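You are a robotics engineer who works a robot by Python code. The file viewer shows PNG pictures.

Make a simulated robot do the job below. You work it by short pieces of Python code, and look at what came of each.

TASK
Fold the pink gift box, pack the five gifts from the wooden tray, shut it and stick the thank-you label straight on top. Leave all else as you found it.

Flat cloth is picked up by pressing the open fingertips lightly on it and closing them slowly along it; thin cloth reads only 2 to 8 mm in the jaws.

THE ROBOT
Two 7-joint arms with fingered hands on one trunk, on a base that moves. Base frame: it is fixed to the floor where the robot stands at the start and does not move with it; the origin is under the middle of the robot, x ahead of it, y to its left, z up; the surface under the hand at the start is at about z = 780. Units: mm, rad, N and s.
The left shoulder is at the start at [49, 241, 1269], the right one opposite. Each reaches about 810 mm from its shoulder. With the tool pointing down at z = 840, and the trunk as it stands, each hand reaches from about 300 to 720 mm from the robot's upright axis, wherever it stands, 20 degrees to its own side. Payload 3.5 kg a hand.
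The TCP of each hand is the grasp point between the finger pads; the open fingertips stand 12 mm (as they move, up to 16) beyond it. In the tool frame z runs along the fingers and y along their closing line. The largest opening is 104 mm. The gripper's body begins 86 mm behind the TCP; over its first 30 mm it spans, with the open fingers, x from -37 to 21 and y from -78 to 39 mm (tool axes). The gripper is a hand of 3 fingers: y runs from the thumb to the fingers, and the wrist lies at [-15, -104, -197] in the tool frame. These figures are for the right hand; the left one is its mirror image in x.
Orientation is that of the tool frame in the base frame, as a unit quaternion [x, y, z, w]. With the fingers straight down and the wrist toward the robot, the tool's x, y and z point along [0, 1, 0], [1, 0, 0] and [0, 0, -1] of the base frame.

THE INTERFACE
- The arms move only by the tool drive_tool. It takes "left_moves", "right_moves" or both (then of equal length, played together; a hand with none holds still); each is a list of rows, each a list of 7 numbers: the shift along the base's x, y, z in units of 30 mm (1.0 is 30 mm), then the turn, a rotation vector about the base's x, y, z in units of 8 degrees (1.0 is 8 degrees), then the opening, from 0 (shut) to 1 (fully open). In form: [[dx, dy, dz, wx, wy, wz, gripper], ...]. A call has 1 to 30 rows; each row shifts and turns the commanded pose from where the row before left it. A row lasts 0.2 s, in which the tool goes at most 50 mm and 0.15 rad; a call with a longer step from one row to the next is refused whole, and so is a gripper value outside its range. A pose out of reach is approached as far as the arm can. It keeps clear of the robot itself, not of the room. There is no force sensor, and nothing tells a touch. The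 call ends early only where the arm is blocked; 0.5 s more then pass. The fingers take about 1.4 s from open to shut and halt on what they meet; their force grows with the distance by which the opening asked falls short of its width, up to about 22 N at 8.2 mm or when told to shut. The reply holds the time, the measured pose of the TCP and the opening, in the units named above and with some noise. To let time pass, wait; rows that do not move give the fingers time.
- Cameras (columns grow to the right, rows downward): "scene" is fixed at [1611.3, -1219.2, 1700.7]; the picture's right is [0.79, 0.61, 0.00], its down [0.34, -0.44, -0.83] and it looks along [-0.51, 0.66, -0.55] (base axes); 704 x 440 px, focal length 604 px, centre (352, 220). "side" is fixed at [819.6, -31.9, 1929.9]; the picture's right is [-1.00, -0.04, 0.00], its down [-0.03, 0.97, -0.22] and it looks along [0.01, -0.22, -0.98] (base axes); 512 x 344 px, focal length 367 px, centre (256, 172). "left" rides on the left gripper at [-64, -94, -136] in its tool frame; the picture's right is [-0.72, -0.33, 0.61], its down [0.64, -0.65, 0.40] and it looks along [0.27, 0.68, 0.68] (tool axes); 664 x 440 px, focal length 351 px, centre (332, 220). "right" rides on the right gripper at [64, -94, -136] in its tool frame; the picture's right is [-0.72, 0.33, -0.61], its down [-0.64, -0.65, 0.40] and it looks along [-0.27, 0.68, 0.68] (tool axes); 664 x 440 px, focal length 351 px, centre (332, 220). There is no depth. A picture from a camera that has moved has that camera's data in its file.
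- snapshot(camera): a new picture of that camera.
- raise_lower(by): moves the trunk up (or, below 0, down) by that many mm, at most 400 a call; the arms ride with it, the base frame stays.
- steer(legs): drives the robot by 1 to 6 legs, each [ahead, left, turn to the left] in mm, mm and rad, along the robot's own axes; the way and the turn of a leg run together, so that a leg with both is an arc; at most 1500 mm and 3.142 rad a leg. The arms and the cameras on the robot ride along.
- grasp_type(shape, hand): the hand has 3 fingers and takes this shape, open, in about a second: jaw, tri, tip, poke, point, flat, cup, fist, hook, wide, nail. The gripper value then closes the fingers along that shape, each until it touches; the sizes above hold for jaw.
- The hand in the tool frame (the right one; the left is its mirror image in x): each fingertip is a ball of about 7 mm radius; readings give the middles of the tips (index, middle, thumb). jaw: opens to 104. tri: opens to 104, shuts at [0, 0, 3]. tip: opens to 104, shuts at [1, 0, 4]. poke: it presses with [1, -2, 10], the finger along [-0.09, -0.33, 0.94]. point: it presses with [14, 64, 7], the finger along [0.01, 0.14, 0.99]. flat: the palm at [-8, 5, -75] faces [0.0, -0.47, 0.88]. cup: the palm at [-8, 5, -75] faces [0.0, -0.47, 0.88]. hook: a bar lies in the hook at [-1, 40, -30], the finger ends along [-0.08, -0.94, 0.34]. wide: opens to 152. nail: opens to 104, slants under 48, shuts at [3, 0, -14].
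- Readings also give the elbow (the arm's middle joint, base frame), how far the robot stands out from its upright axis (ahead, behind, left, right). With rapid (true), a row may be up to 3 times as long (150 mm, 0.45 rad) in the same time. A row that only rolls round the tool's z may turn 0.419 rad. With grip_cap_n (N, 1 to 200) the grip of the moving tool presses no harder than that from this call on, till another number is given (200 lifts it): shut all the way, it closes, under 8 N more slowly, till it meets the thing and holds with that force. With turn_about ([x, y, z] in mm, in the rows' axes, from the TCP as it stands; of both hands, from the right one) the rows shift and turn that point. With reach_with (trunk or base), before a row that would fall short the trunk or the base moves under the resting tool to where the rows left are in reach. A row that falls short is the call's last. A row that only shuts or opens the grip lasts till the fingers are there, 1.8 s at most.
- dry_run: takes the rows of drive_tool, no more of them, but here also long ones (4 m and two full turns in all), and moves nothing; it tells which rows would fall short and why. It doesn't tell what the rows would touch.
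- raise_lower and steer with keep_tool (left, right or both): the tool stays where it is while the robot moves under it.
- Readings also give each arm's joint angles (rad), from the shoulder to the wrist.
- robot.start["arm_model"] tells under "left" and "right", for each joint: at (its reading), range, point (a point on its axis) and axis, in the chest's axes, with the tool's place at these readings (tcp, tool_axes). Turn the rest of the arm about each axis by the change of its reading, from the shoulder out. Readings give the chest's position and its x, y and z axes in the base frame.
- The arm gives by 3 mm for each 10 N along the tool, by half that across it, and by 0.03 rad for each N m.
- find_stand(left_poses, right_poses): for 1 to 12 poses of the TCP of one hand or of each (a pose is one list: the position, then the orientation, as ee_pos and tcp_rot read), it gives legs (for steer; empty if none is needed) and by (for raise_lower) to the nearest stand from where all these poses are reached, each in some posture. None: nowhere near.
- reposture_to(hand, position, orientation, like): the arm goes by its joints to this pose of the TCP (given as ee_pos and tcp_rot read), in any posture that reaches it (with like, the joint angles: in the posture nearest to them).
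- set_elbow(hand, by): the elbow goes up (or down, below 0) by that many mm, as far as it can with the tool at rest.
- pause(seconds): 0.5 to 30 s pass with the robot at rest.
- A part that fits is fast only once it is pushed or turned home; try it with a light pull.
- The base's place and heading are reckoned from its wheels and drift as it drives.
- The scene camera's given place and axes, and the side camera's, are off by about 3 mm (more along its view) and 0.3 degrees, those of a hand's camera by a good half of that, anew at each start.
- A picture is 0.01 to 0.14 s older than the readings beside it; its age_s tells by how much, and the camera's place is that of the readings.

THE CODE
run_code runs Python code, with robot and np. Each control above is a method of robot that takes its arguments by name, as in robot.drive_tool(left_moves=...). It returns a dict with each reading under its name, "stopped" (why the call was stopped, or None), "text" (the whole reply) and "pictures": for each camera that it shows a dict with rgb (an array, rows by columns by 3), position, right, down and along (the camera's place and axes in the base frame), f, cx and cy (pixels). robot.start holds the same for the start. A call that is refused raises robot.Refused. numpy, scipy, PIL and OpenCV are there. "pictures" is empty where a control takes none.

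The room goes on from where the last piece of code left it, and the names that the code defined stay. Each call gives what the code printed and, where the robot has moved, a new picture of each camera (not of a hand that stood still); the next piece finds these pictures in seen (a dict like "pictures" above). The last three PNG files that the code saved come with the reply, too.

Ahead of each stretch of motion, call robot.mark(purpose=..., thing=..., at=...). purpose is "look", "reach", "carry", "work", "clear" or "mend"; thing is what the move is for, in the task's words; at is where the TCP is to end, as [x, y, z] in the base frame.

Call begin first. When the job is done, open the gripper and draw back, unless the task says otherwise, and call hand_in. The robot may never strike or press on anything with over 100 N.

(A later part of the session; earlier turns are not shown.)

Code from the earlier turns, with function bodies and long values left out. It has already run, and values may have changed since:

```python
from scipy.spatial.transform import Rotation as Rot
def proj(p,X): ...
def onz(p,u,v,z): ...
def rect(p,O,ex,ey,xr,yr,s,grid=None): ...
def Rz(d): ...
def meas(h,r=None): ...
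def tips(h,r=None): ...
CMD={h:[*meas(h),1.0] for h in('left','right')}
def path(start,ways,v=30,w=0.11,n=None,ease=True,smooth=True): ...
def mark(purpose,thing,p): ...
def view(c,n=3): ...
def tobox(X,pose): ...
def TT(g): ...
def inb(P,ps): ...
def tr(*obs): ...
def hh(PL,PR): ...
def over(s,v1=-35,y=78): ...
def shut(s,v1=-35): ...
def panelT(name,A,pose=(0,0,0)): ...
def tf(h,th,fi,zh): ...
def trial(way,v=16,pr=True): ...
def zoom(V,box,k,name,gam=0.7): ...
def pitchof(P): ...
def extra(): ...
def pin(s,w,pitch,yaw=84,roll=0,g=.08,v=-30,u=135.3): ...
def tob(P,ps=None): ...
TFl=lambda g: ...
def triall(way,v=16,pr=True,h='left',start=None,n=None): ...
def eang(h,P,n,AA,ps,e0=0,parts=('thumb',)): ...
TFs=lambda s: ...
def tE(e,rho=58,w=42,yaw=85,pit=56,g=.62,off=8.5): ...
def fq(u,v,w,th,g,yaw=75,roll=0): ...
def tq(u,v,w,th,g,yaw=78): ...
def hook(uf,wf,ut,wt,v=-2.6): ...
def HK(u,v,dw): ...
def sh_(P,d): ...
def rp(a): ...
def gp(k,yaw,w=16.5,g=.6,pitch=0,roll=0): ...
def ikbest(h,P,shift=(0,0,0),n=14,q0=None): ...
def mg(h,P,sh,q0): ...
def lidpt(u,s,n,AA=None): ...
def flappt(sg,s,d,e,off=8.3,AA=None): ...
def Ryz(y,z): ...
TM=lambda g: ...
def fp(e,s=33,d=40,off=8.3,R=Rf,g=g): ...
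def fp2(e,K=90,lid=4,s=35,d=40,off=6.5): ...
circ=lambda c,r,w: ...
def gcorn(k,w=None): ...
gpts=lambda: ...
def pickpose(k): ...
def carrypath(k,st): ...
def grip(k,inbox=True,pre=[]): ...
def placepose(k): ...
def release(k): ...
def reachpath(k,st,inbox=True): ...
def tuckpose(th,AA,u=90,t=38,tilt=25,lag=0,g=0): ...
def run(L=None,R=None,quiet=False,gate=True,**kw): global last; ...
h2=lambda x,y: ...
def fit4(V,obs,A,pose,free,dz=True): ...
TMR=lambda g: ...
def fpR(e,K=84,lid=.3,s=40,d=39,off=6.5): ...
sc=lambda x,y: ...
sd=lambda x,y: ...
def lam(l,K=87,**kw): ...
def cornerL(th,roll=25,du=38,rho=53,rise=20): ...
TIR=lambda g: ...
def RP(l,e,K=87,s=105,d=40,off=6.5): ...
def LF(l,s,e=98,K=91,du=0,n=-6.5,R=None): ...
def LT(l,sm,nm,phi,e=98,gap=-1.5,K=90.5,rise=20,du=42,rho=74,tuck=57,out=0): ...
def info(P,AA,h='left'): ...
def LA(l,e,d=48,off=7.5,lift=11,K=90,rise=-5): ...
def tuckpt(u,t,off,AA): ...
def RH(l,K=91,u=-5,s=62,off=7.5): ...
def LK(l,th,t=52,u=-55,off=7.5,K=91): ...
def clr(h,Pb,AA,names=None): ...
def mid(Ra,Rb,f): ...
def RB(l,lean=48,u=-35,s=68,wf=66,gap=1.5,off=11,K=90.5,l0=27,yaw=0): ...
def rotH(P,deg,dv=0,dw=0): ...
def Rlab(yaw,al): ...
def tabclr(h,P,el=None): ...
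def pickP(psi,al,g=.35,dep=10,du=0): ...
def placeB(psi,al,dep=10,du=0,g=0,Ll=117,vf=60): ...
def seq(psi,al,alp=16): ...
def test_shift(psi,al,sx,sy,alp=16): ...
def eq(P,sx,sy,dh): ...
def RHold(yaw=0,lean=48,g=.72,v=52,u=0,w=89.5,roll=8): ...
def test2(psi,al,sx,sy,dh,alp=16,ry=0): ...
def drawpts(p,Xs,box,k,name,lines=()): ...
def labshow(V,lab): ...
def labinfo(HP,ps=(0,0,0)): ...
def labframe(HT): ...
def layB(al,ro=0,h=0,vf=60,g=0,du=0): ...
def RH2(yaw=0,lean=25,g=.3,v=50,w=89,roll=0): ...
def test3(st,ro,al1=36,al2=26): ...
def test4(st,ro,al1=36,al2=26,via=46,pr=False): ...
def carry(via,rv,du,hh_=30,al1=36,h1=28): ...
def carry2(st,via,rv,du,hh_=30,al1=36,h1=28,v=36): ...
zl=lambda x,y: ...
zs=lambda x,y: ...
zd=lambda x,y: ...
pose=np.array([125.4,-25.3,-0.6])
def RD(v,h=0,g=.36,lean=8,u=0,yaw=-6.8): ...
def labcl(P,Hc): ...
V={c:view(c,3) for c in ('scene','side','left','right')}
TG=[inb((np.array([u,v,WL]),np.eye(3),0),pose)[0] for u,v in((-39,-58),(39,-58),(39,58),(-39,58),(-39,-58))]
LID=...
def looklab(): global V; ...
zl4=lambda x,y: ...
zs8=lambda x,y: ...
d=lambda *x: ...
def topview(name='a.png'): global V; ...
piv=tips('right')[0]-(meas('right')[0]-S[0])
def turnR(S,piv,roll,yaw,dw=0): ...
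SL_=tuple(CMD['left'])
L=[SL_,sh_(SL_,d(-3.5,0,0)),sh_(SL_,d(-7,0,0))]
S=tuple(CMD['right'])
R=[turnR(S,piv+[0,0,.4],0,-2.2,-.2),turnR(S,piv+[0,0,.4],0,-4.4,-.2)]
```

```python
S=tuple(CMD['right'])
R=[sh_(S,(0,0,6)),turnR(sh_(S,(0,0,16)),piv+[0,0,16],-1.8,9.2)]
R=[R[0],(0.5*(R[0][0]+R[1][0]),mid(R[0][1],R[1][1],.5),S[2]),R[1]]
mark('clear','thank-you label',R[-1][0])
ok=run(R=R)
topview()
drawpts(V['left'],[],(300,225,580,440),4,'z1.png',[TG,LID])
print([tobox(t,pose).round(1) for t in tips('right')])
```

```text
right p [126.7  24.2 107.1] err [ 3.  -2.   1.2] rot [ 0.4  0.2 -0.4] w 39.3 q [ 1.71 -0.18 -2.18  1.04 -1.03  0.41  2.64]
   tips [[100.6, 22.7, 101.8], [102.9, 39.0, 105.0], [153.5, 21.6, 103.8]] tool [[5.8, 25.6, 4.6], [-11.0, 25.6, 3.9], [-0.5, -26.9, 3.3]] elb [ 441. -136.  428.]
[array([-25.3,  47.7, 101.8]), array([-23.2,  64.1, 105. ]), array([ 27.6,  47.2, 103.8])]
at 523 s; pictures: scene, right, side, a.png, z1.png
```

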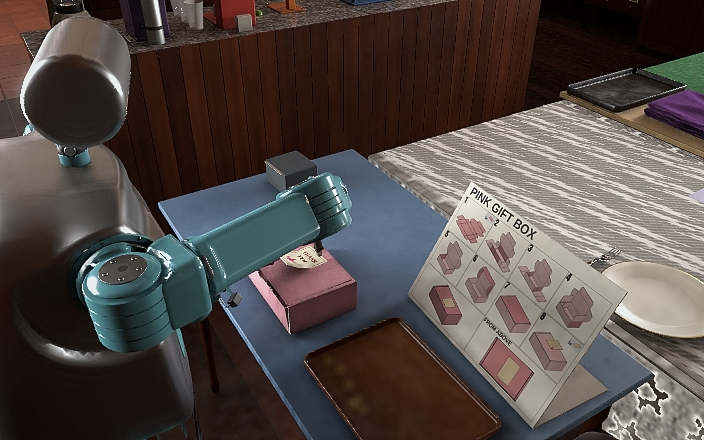

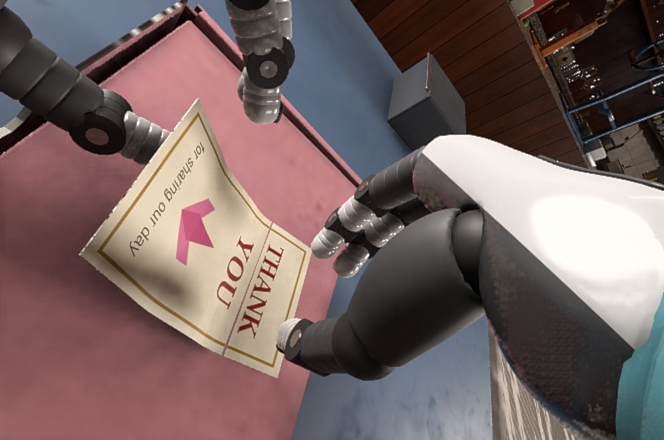

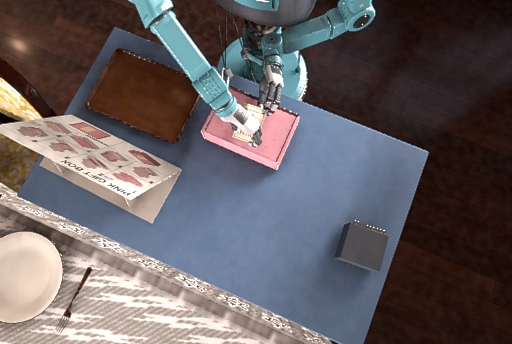

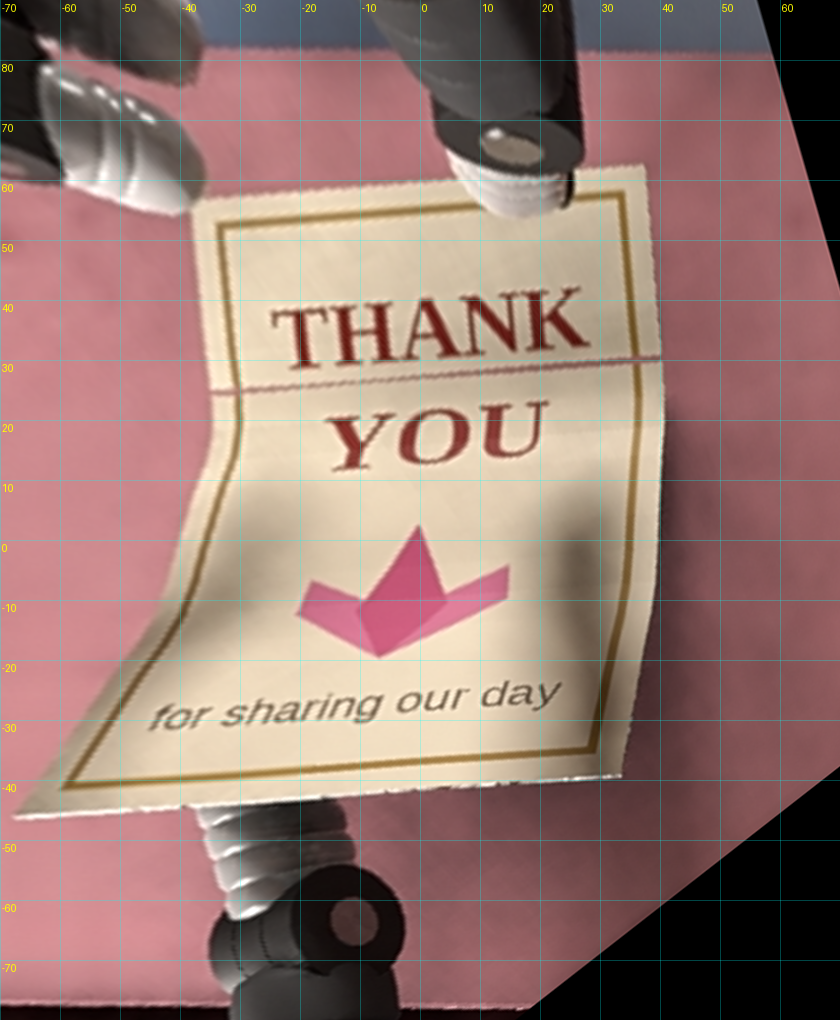

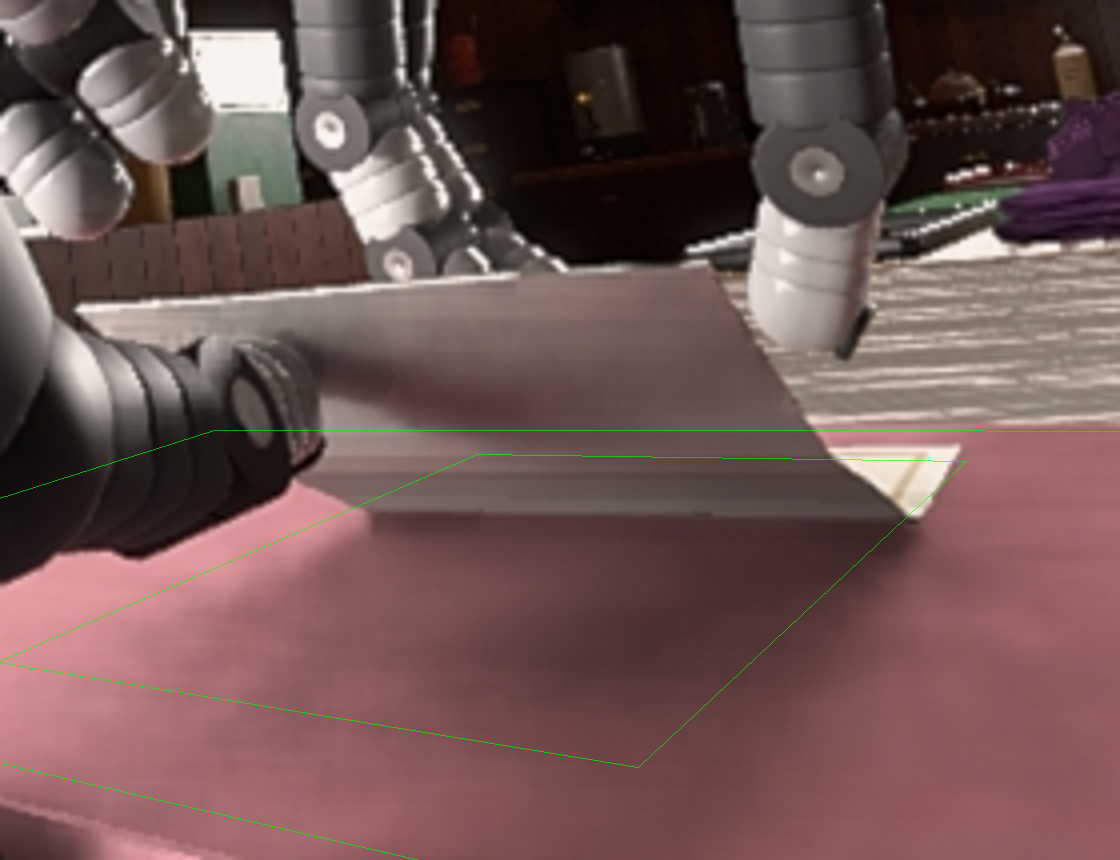

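```python
S=tuple(CMD['right']); tR=[tobox(t,pose) for t in tips('right')]
R=[sh_(S,d(-1,14,1)),sh_(S,d(-2,24.5,-3)),sh_(S,d(-2,24.5,-11)),sh_(S,d(-2,24.5,-17))]
SL_=tuple(CMD['left']); Lb=tob(SL_); th_m=tobox(tips('left')[2],pose); yb=Lb[1][:,1]
dth=np.array([8,-31.5,112])-th_m; print(dth)
Pa=inb((Lb[0]+dth,Lb[1],.26),pose); Pz=inb((Lb[0]+dth-yb*14.5,Lb[1],0.0),pose)
L=[sh_(SL_,(Pa[0]-SL_[0])*.35),sh_(SL_,(Pa[0]-SL_[0])*.7),Pa,Pa]
print([hh(a,b)[0] for a,b in zip(L,R)],hh(Pz,R[-1]),tob(Pz)[0].round(1))
mark('mend','thank-you label',Pz[0])
ok=run(L=L,R=R)
print([tobox(t,pose).round(1) for t in tips('right')],[tobox(t,pose).round(1) for t in tips('left')])
topview()
drawpts(V['left'],[],(300,225,580,440),4,'z1.png',[TG,LID])
```

```text
[14.56 10.57  6.6 ]
[57, 62, 57, 57] (62, np.str_('fing'), np.str_('thenar')) [  1.1 -32.9 119.2]
left p [119.7 -55.  129.5] err [ 1.4 -0.7 -1.2] rot [-0.1  0.1  0.5] w 29.0 q [-0.06  0.27 -0.78  1.87  1.43  1.21 -0.96]
   tips [[112.8, -44.2, 148.3], [99.4, -48.6, 139.0], [131.6, -57.7, 111.5]] tool [[-6.2, 21.6, 3.8], [10.7, 20.3, 3.9], [-0.5, -21.5, 3.2]] elb [ -20. -467.  144.]
right p [124.2  49.2  92.5] err [ 2.2 -1.5  3.6] rot [ 0.4  0.3 -0.5] w 37.2 q [ 1.53 -0.2  -1.96  0.79 -1.16  0.58  2.49]
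   tips [[98.1, 47.7, 87.3], [100.4, 64.0, 90.5], [151.0, 46.5, 89.1]] tool [[5.8, 25.6, 4.6], [-11.0, 25.6, 3.9], [-0.5, -26.9, 3.3]] elb [ 433. -144.  382.]
[array([-28. ,  72.7,  87.3]), array([-25.9,  89.1,  90.5]), array([24.8, 72. , 89.1])] [array([-12.4, -19. , 148.3]), array([-25.7, -23.6, 139. ]), array([  6.5, -32.3, 111.5])]
at 524 s; pictures: scene, right, left, side, a.png, z1.png
```

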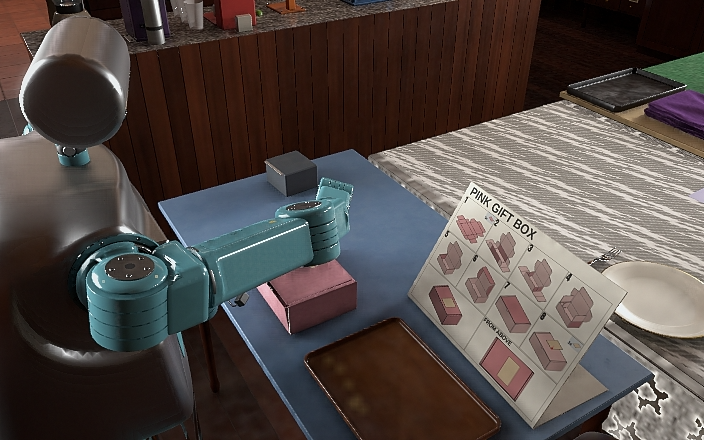

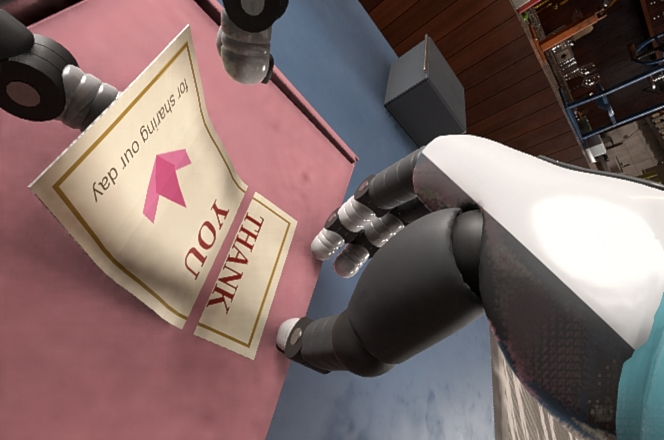

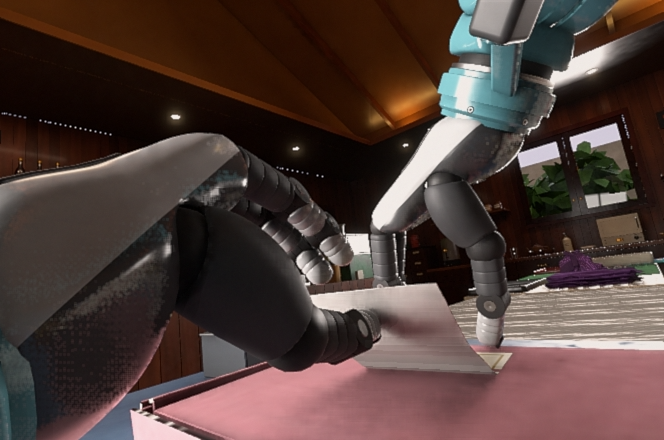

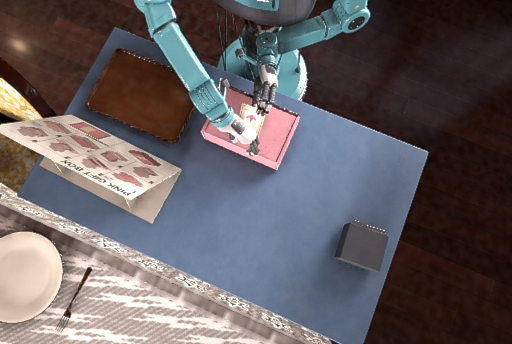

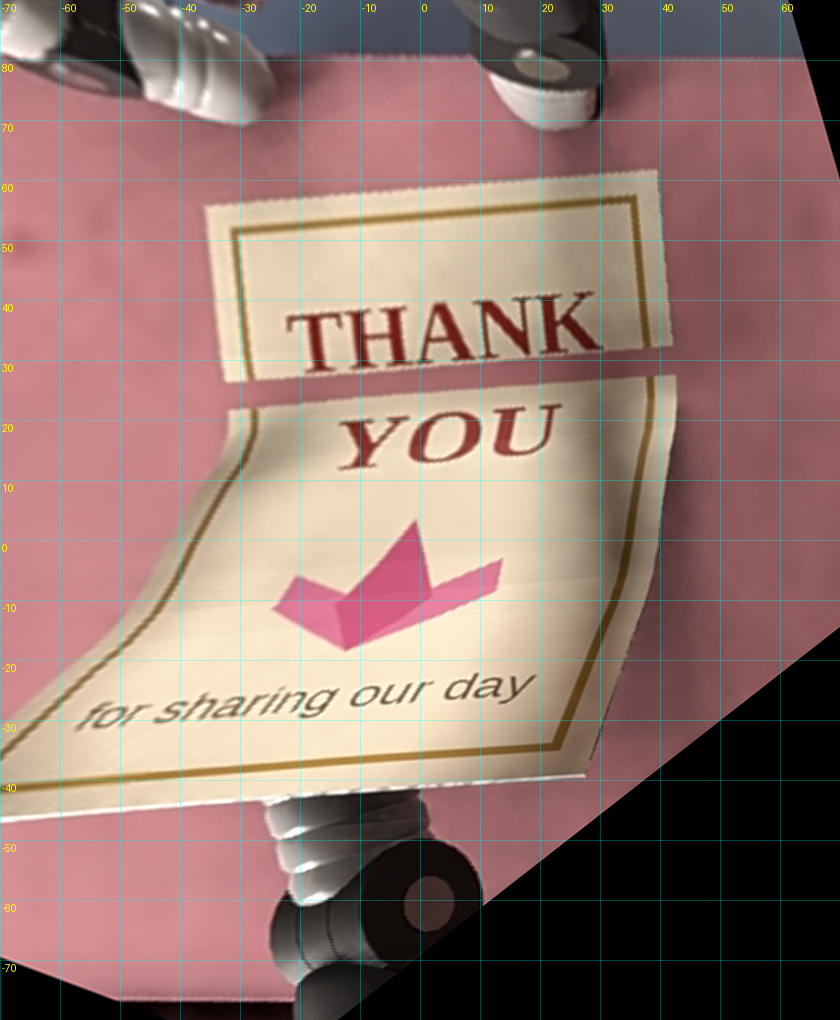

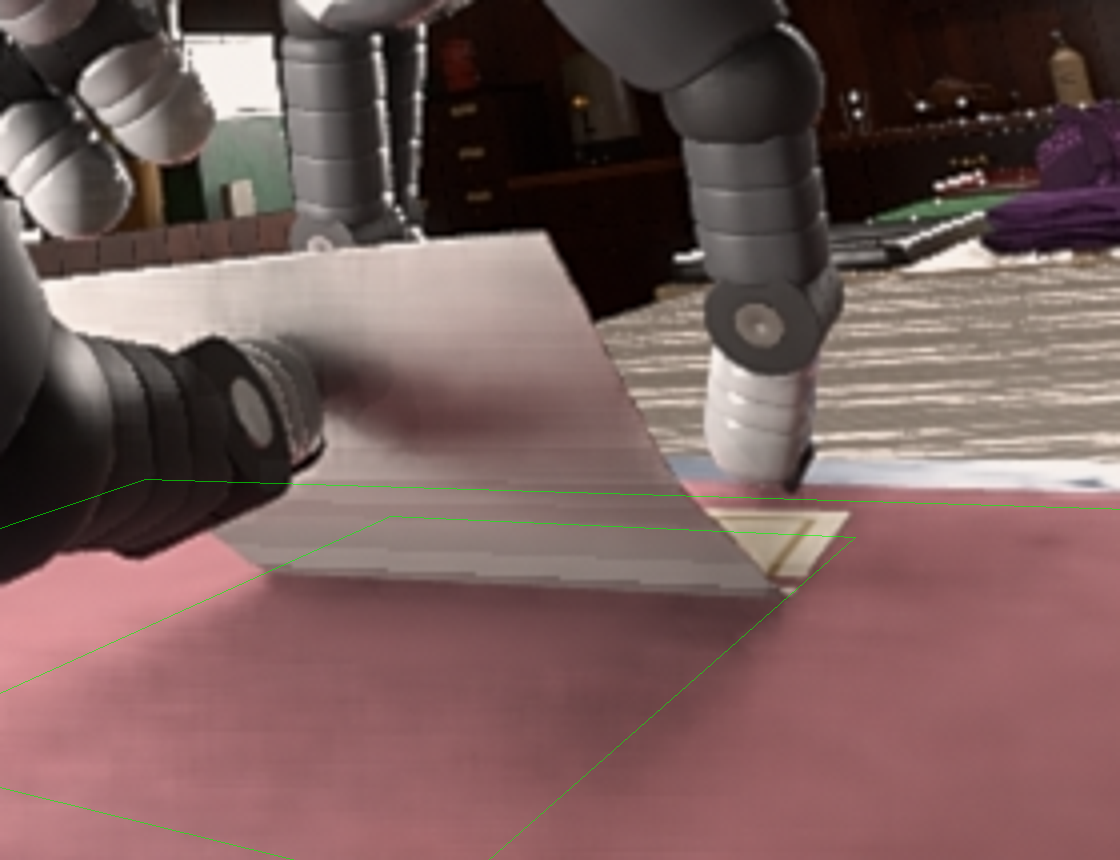

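```python
Pa=tuple(CMD['left']); yT=Pa[1][:,1]
L=[(Pa[0]-yT*6.5,Pa[1],.14),(Pa[0]-yT*11.5,Pa[1],.04),(Pa[0]-yT*13.5,Pa[1],0.0),(Pa[0]-yT*13.5,Pa[1],0.0),(Pa[0]-yT*13.5,Pa[1],0.0),(Pa[0]-yT*13.5,Pa[1],0.0)]
mark('mend','thank-you label',L[-1][0])
ok=run(L=L,grip_cap_n=4)
print([tobox(t,pose).round(1) for t in tips('left')])
topview()
drawpts(V['left'],[],(300,225,580,440),4,'z1.png',[TG,LID])
```

```text
left p [126.1 -58.2 119. ] err [ 0.5 -0.2 -1. ] rot [-0.1  0.2  0.5] w 0.0 q [-0.06  0.26 -0.8   1.83  1.4   1.23 -0.93]
   tips [[128.1, -51.9, 123.5], [114.1, -55.6, 116.1], [130.5, -57.2, 111.1]] tool [[-5.4, 4.2, 4.1], [10.8, 4.9, 4.3], [-0.1, -8.4, 3.4]] elb [ -14. -465.  139.]
[array([  2.9, -26.6, 123.5]), array([-11. , -30.4, 116.1]), array([  5.4, -31.9, 111.1])]
at 526 s; pictures: scene, left, side, a.png, z1.png
```

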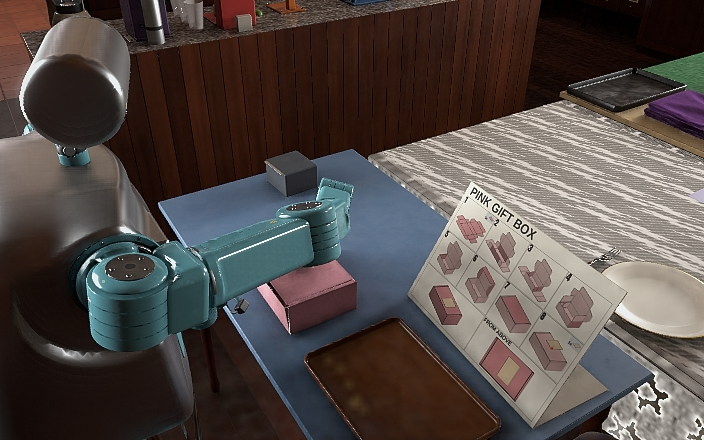

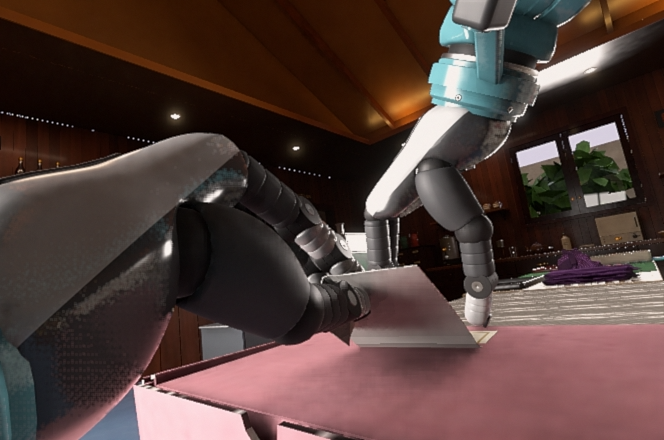

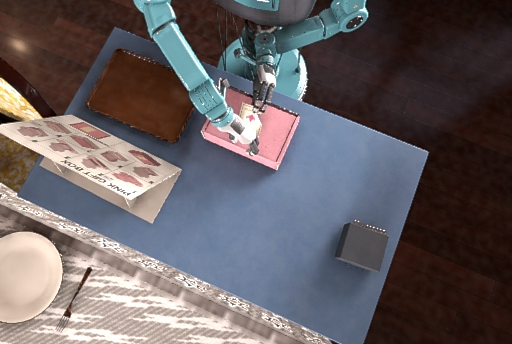

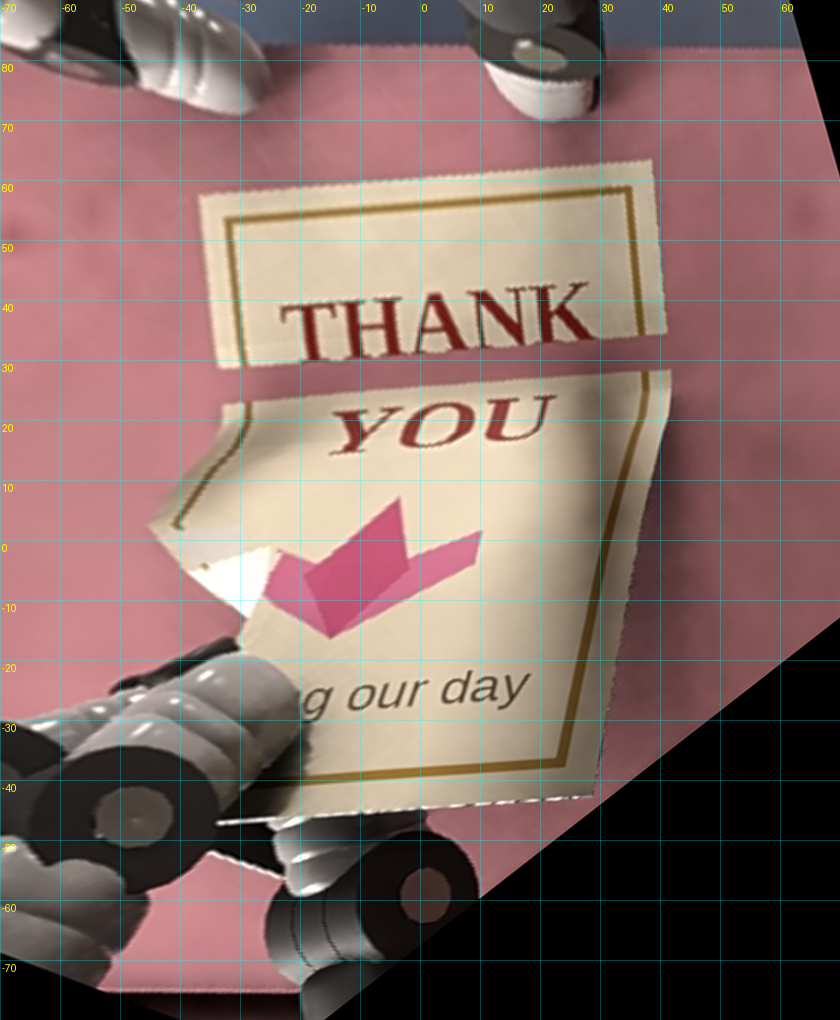

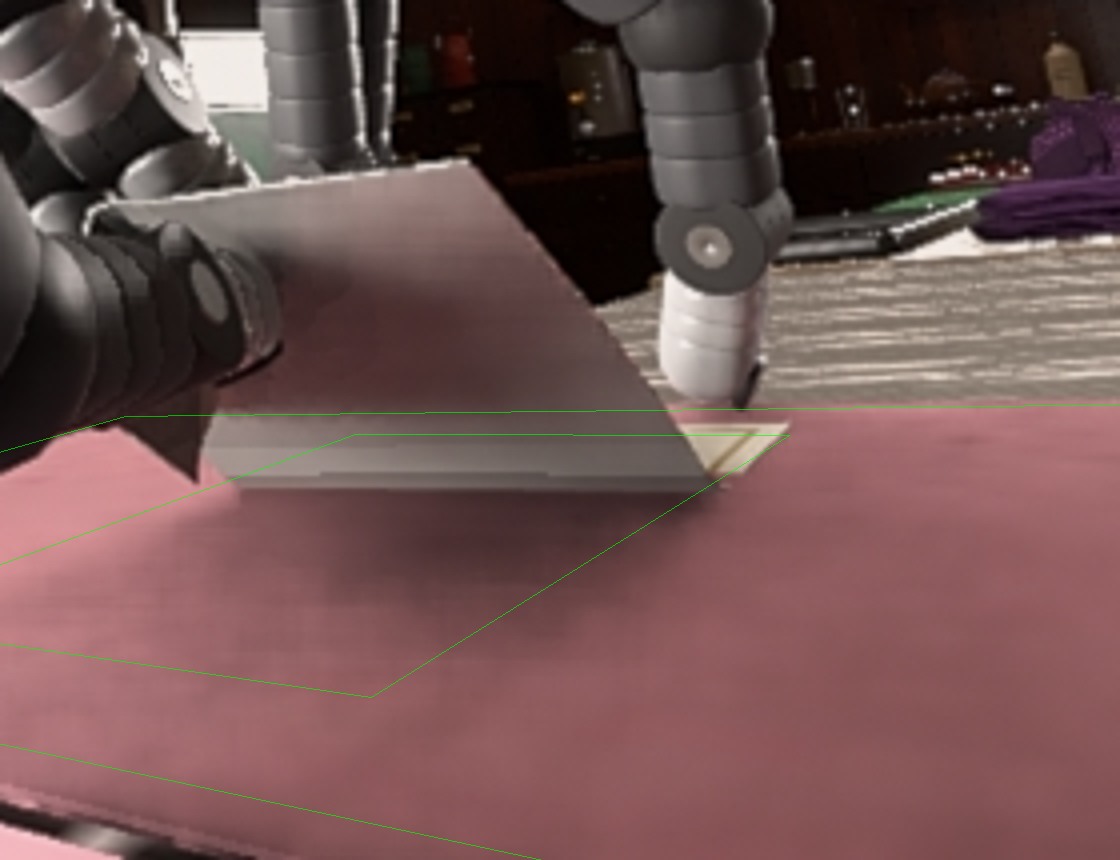

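```python
SL_=tuple(CMD['left'])
L=[sh_(SL_,d(*x)) for x in((-1.5,1.5,4.5),(-3,3.5,9.5),(-4.5,6,15),(-6,9,20.5),(-7,12,25))]
print(hh(L[-1],tuple(CMD['right'])))
mark('mend','thank-you label',L[-1][0])
ok=run(L=L)
print([tobox(t,pose).round(1) for t in tips('left')])
topview()
drawpts(V['left'],[],(300,225,580,440),4,'z1.png',[TG,LID])
```

```text
(48, np.str_('fing'), np.str_('palm'))
left p [120.5 -46.3 145.8] err [ 1.7 -0.4  0.8] rot [-0.1  0.2  0.5] w 0.0 q [-0.05  0.26 -0.76  1.92  1.45  1.18 -1.02]
   tips [[122.4, -40.0, 150.3], [109.2, -45.1, 142.0], [123.8, -45.6, 139.4]] tool [[-5.4, 4.2, 4.1], [11.0, 3.4, 3.3], [0.1, -6.7, 2.7]] elb [ -20. -461.  140.]
[array([ -2.8, -14.8, 150.3]), array([-16., -20., 142.]), array([ -1.4, -20.3, 139.4])]
at 527 s; pictures: scene, left, side, a.png, z1.png
```

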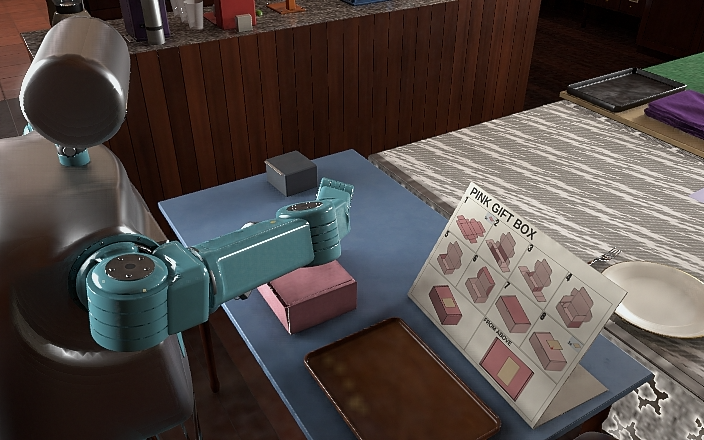

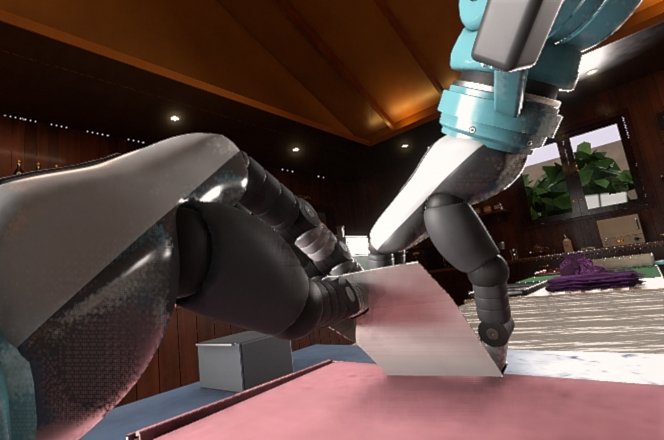

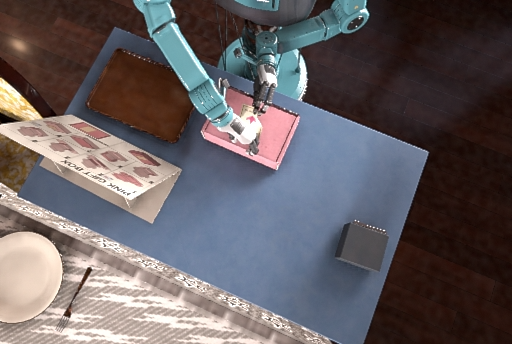

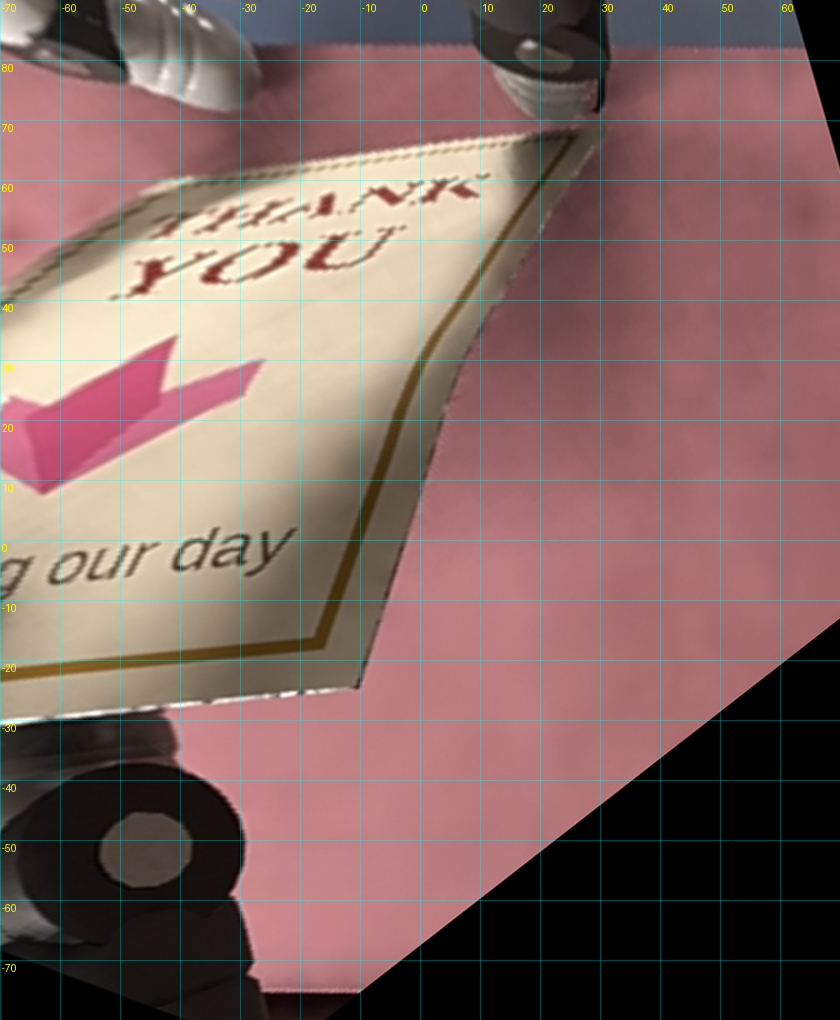

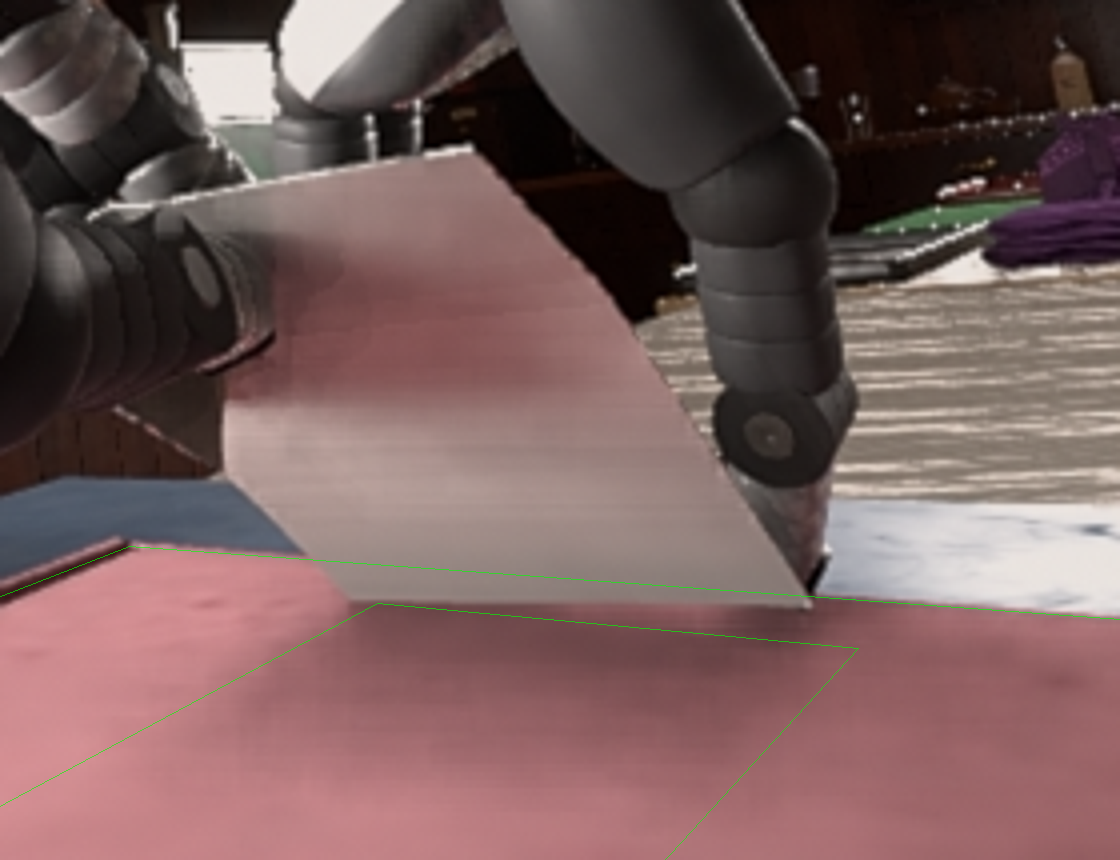

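```python
drawpts(V['right'],[],(0,0,664,440),2,'z2.png',[TG,LID])
def rpix(u,v): return proj(V['right'],inb((np.array([u,v,81.]),np.eye(3),0),pose)[0])
def apix(x,y): return rpix(-70+x/6,90-y/6)
HP={}
for k,a,b in(('FR',(474,147),(360,688)),('BR',(815,607),(610,124)),('BL',(348,600),(155,187))):
    X,e=tr((V['left'],zl4(*a)),(V['right'],apix(*b))); HP[k]=X; print(k,tobox(X,pose).round(1),e,apix(*b)*2)
labinfo(HP,pose)
```

```text
FR [ 38.4 -21.8 152.7] [0.7, 0.7] [272.02 291.77]
BR [31.2 68.7 81.7] [0.7, 0.7] [541.36 697.08]
BL [-46.1  59.7  79.4] [0.3, 0.3] [607.42 425.09]
{'FR': [38.4, -21.8, 152.7], 'BR': [31.2, 68.7, 81.7], 'BL': [-46.1, 59.7, 79.4]}
far edge len 77.8 yaw 6.6 roll 1.7
BR 115.3 yaw 4.6 pitch -38.0
at 527 s; pictures: z2.png
```

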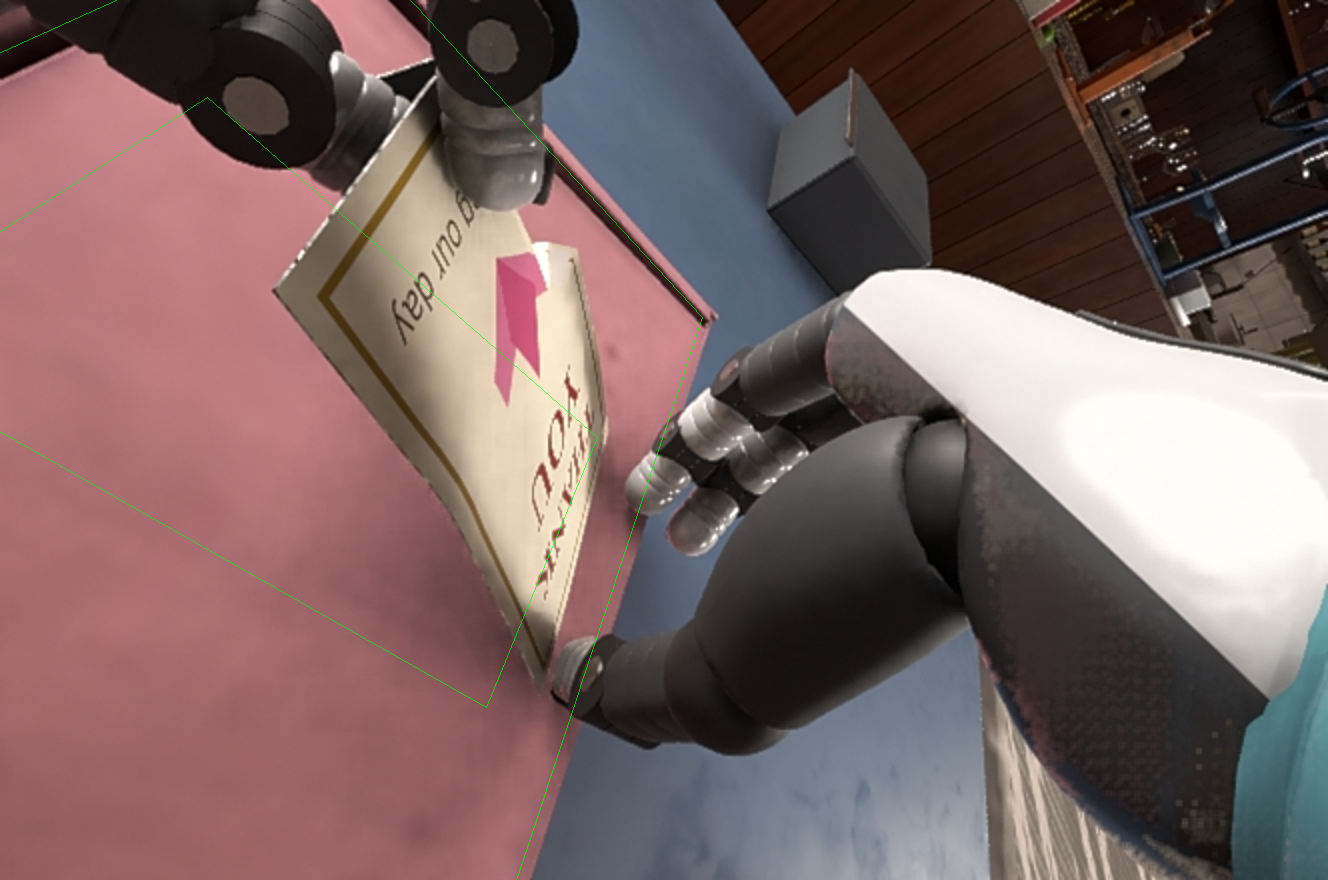

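```python
Pb=tob(tuple(CMD['left'])); c=np.array([-7.5,64.2,81]); M=Rz(-5.5)
Pc=(np.array([0,59.0,86])+M@(Pb[0]-c),M@Pb[1],0.0)
S=tuple(CMD['left']); E=inb(Pc,pose)
L=[sh_(S,d(0,-1,4))]+path(sh_(S,d(0,-1,4)),[E],n=3)
SR_=tuple(CMD['right']); R=[sh_(SR_,d(0,0,7)),sh_(SR_,d(0,-1,14)),sh_(SR_,d(0,-3,20))]
mark('mend','thank-you label',L[-1][0])
ok=run(L=L,R=R)
V={c:view(c,3) for c in ('scene','side','left','right')}
def avgview(c,n=8):
    vs=[view(c,1) for _ in range(n)]; o=dict(vs[-1])
    for k in('position','right','down','along'): o[k]=np.mean([v[k] for v in vs],0)
    o['rgb']=np.mean([v['rgb'] for v in vs],0).astype(np.uint8); return o
V['left']=avgview('left'); V['right']=avgview('right')
drawpts(V['left'],[],(300,225,580,440),4,'z1.png',[TG,LID])
drawpts(V['right'],[],(80,0,400,440),3,'z2.png',[TG,LID])
```

```text
left p [119.3 -49.9 149.3] err [ 1.3  0.9 -0.7] rot [-0.2  0.3  0.2] w 0.0 q [-0.07  0.35 -0.76  1.99  1.5   1.11 -1.  ]
   tips [[121.9, -43.8, 153.8], [108.2, -47.5, 145.5], [122.7, -49.6, 142.9]] tool [[-5.4, 4.2, 4.1], [11.0, 3.4, 3.3], [0.1, -6.7, 2.7]] elb [ -43. -465.  146.]
right p [123.5  46.9 109.6] err [ 1.5 -0.7  0.7] rot [ 0.5  0.1 -0.5] w 38.5 q [ 1.55 -0.16 -1.88  0.87 -1.29  0.62  2.58]
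   tips [[97.1, 45.2, 105.2], [99.7, 61.8, 107.5], [150.3, 44.2, 106.3]] tool [[6.0, 25.9, 3.6], [-11.0, 25.6, 3.9], [-0.5, -26.9, 3.3]] elb [ 447. -139.  387.]
at 528 s; pictures: scene, right, left, side, z1.png, z2.png
```

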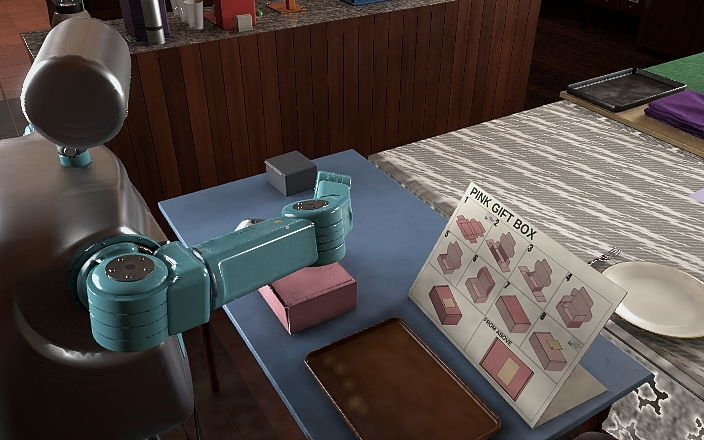

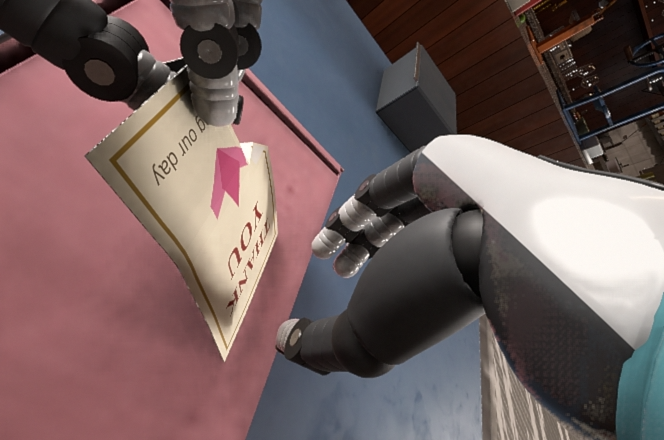

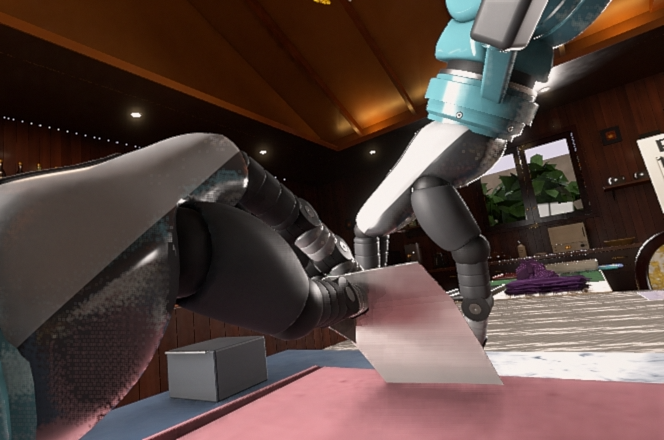

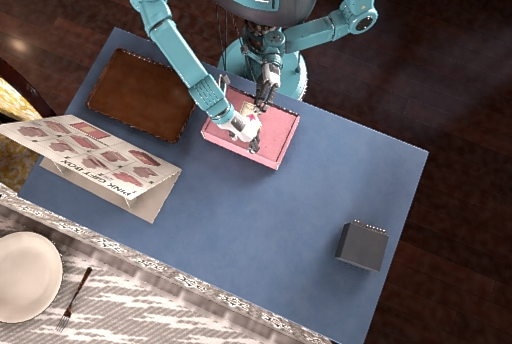

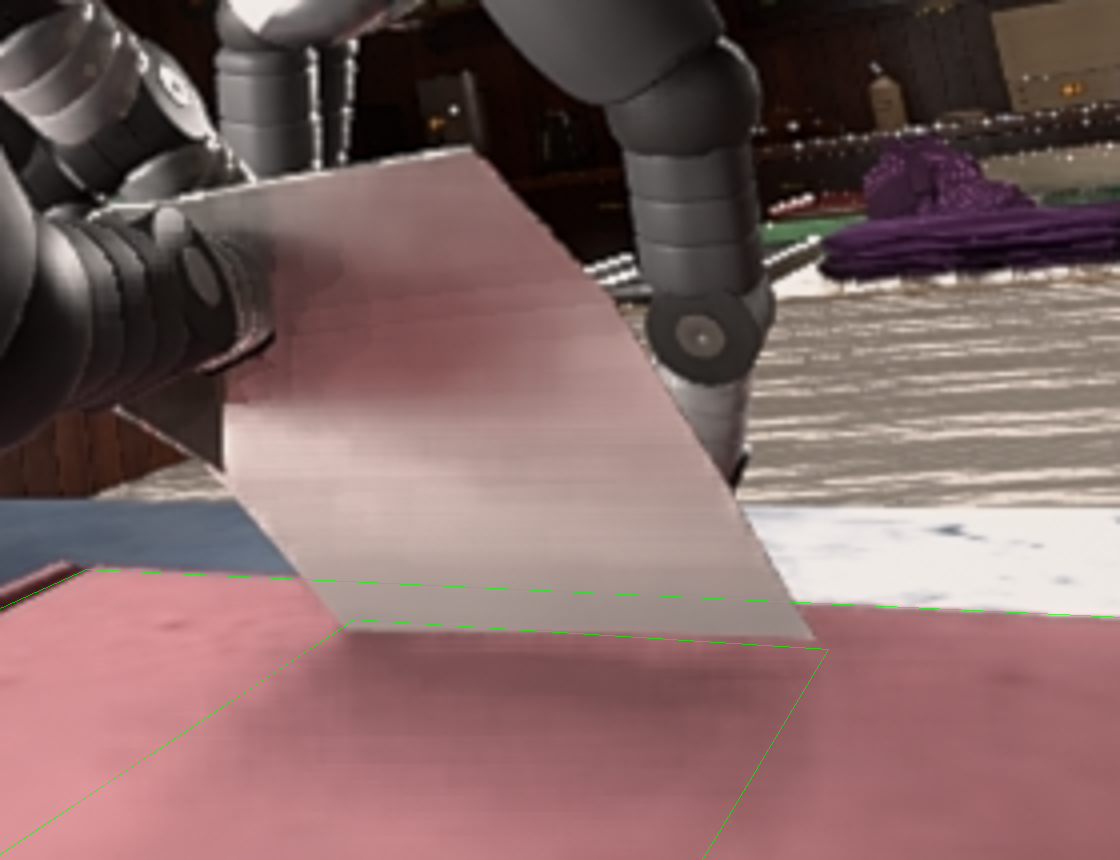

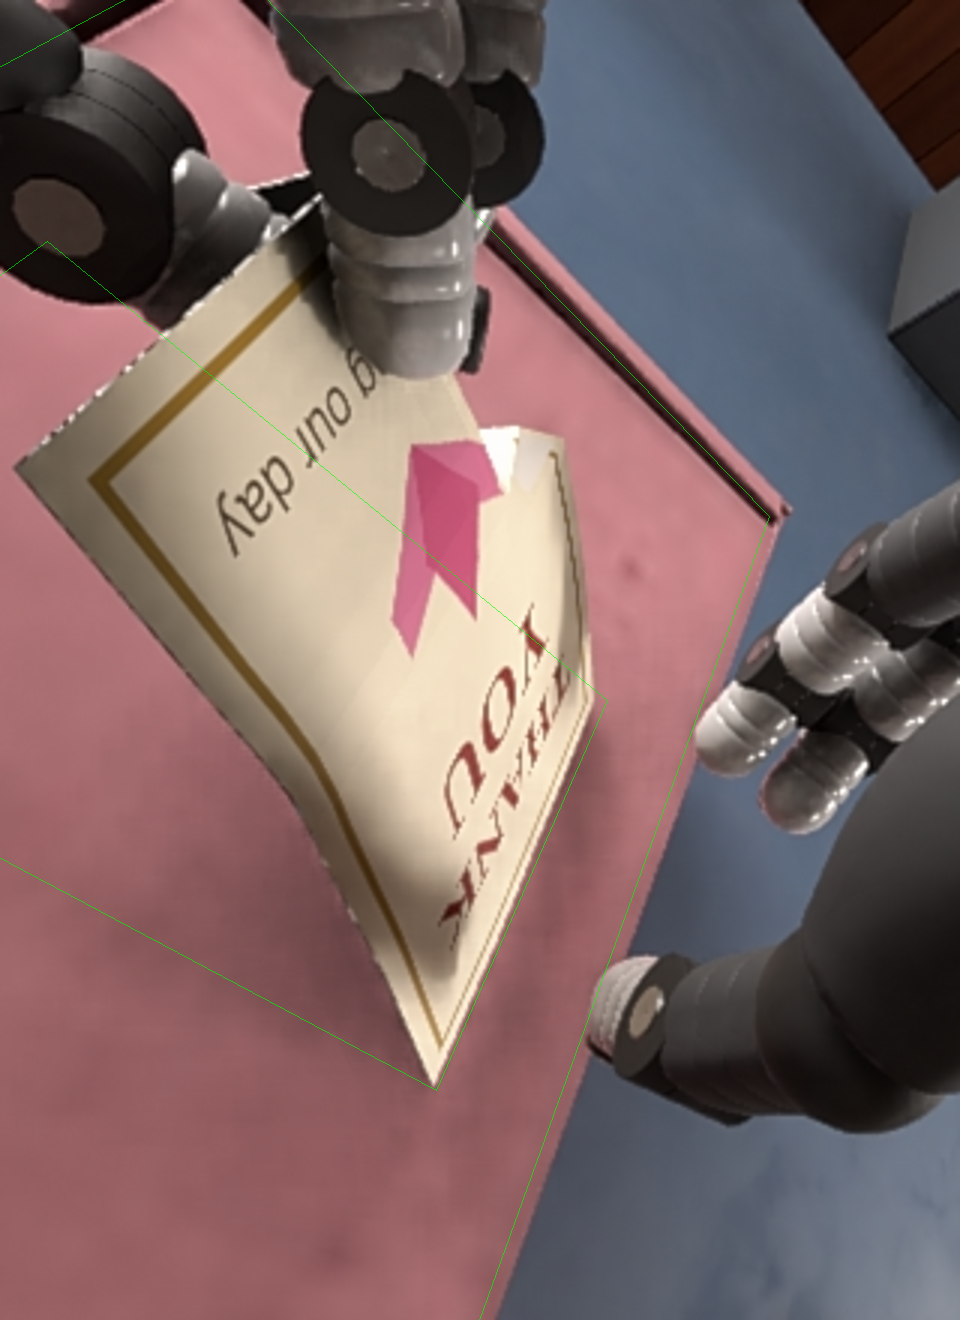

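```python
zr=lambda x,y:(80+x/3,y/3)
HP={}
for k,a,b in(('FR',(474,147),(13,467)),('BR',(814,639),(434,1088)),('BL',(347,631),(594,700))):
    X,e=tr((V['left'],zl4(*a)),(V['right'],zr(*b))); HP[k]=X; print(k,tobox(X,pose).round(1),e)
labinfo(HP,pose)
print('on lid plane',[tobox(onz(V['right'],*zr(*p),80.5),pose).round(1) for p in((434,1088),(594,700),(497,1319),(640,930),(772,525))])
print(tobox(meas('left')[0],pose).round(1),[tobox(t,pose).round(1) for t in tips('right')])
```

```text
FR [ 36.5 -31.  157. ] [0.7, 0.8]
BR [38.4 56.5 81.7] [0.7, 0.9]
BL [-39.2  56.1  78.3] [0.6, 0.7]
{'FR': [36.5, -31.0, 157.0], 'BR': [38.4, 56.5, 81.7], 'BL': [-39.2, 56.1, 78.3]}
far edge len 77.7 yaw 0.3 roll 2.5
BR 115.4 yaw -1.2 pitch -40.7
on lid plane [array([38.9, 57.2, 80.5]), array([-36.7,  55.1,  80.5]), array([62.7, 82. , 80.5]), array([-1.9, 83.2, 80.5]), array([-115.2,   80.6,   80.5])]
[ -5.8 -24.7 149.3] [array([-29. ,  70.2, 105.2]), array([-26.6,  86.9, 107.5]), array([ 24.1,  69.8, 106.3])]
at 528 s; pictures: none, as the robot has not moved
```

```python
SL_=tuple(CMD['left']); SR_=tuple(CMD['right'])
arc=[]
for w in (144,138.5,133,127.5,122.5,120):
    arc.append((0.3,(57.5-np.sqrt(106.3**2-(w-80.5)**2))+24.7,w-149.3))
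arc[-1]=(0.3,arc[-2][1]+1.0,120-149.3); print(np.round(arc,1))
L=[sh_(SL_,d(*a)) for a in arc[:5]]
tr_=tips('right'); piv=tr_[0]-(meas('right')[0]-SR_[0])
Rr=turnR(SR_,piv,1.2,0)
R=path(SR_,[sh_(Rr,d(2.5,-10,6)),sh_(Rr,d(2.5,-24,4))],n=5)
mark('carry','thank-you label',L[-1][0])
ok=run(L=L,R=R)
V={c:view(c,2) for c in ('scene','side')}; V['left']=avgview('left',5); V['right']=avgview('right',5)
drawpts(V['left'],[],(300,225,580,440),4,'z1.png',[TG,LID])
drawpts(V['right'],[],(60,0,380,440),3,'z2.png',[TG,LID])
print(tobox(meas('left')[0],pose).round(1),[tobox(t,pose).round(1) for t in tips('right')])
```

```text
[[  0.3  -3.   -5.3]
 [  0.3  -6.9 -10.8]
 [  0.3 -10.2 -16.3]
 [  0.3 -13.1 -21.8]
 [  0.3 -15.5 -26.8]
 [  0.3 -14.5 -29.3]]
left p [119.8 -65.8 123.1] err [ 1.6  0.5 -0.1] rot [-0.2  0.2  0.3] w 0.0 q [-0.1   0.36 -0.79  1.92  1.42  1.15 -0.9 ]
   tips [[122.4, -59.7, 127.6], [108.7, -63.4, 119.3], [123.2, -65.4, 116.7]] tool [[-5.4, 4.2, 4.1], [11.0, 3.4, 3.3], [0.1, -6.7, 2.7]] elb [ -47. -474.  149.]
right p [126.8  22.9 113.9] err [ 2.5 -0.8  1.6] rot [ 0.3  0.  -0.3] w 38.5 q [ 1.53 -0.07 -1.81  1.08 -1.53  0.62  2.8 ]
   tips [[100.3, 21.0, 110.1], [102.9, 37.6, 112.2], [153.5, 20.2, 110.1]] tool [[6.0, 25.9, 3.6], [-11.0, 25.6, 3.9], [-0.5, -26.9, 3.3]] elb [ 472. -132.  385.]
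[ -5.2 -40.5 123.1] [array([-25.5,  46. , 110.1]), array([-23.1,  62.7, 112.2]), array([ 27.7,  45.8, 110.1])]
at 530 s; pictures: scene, right, left, side, z1.png, z2.png
```

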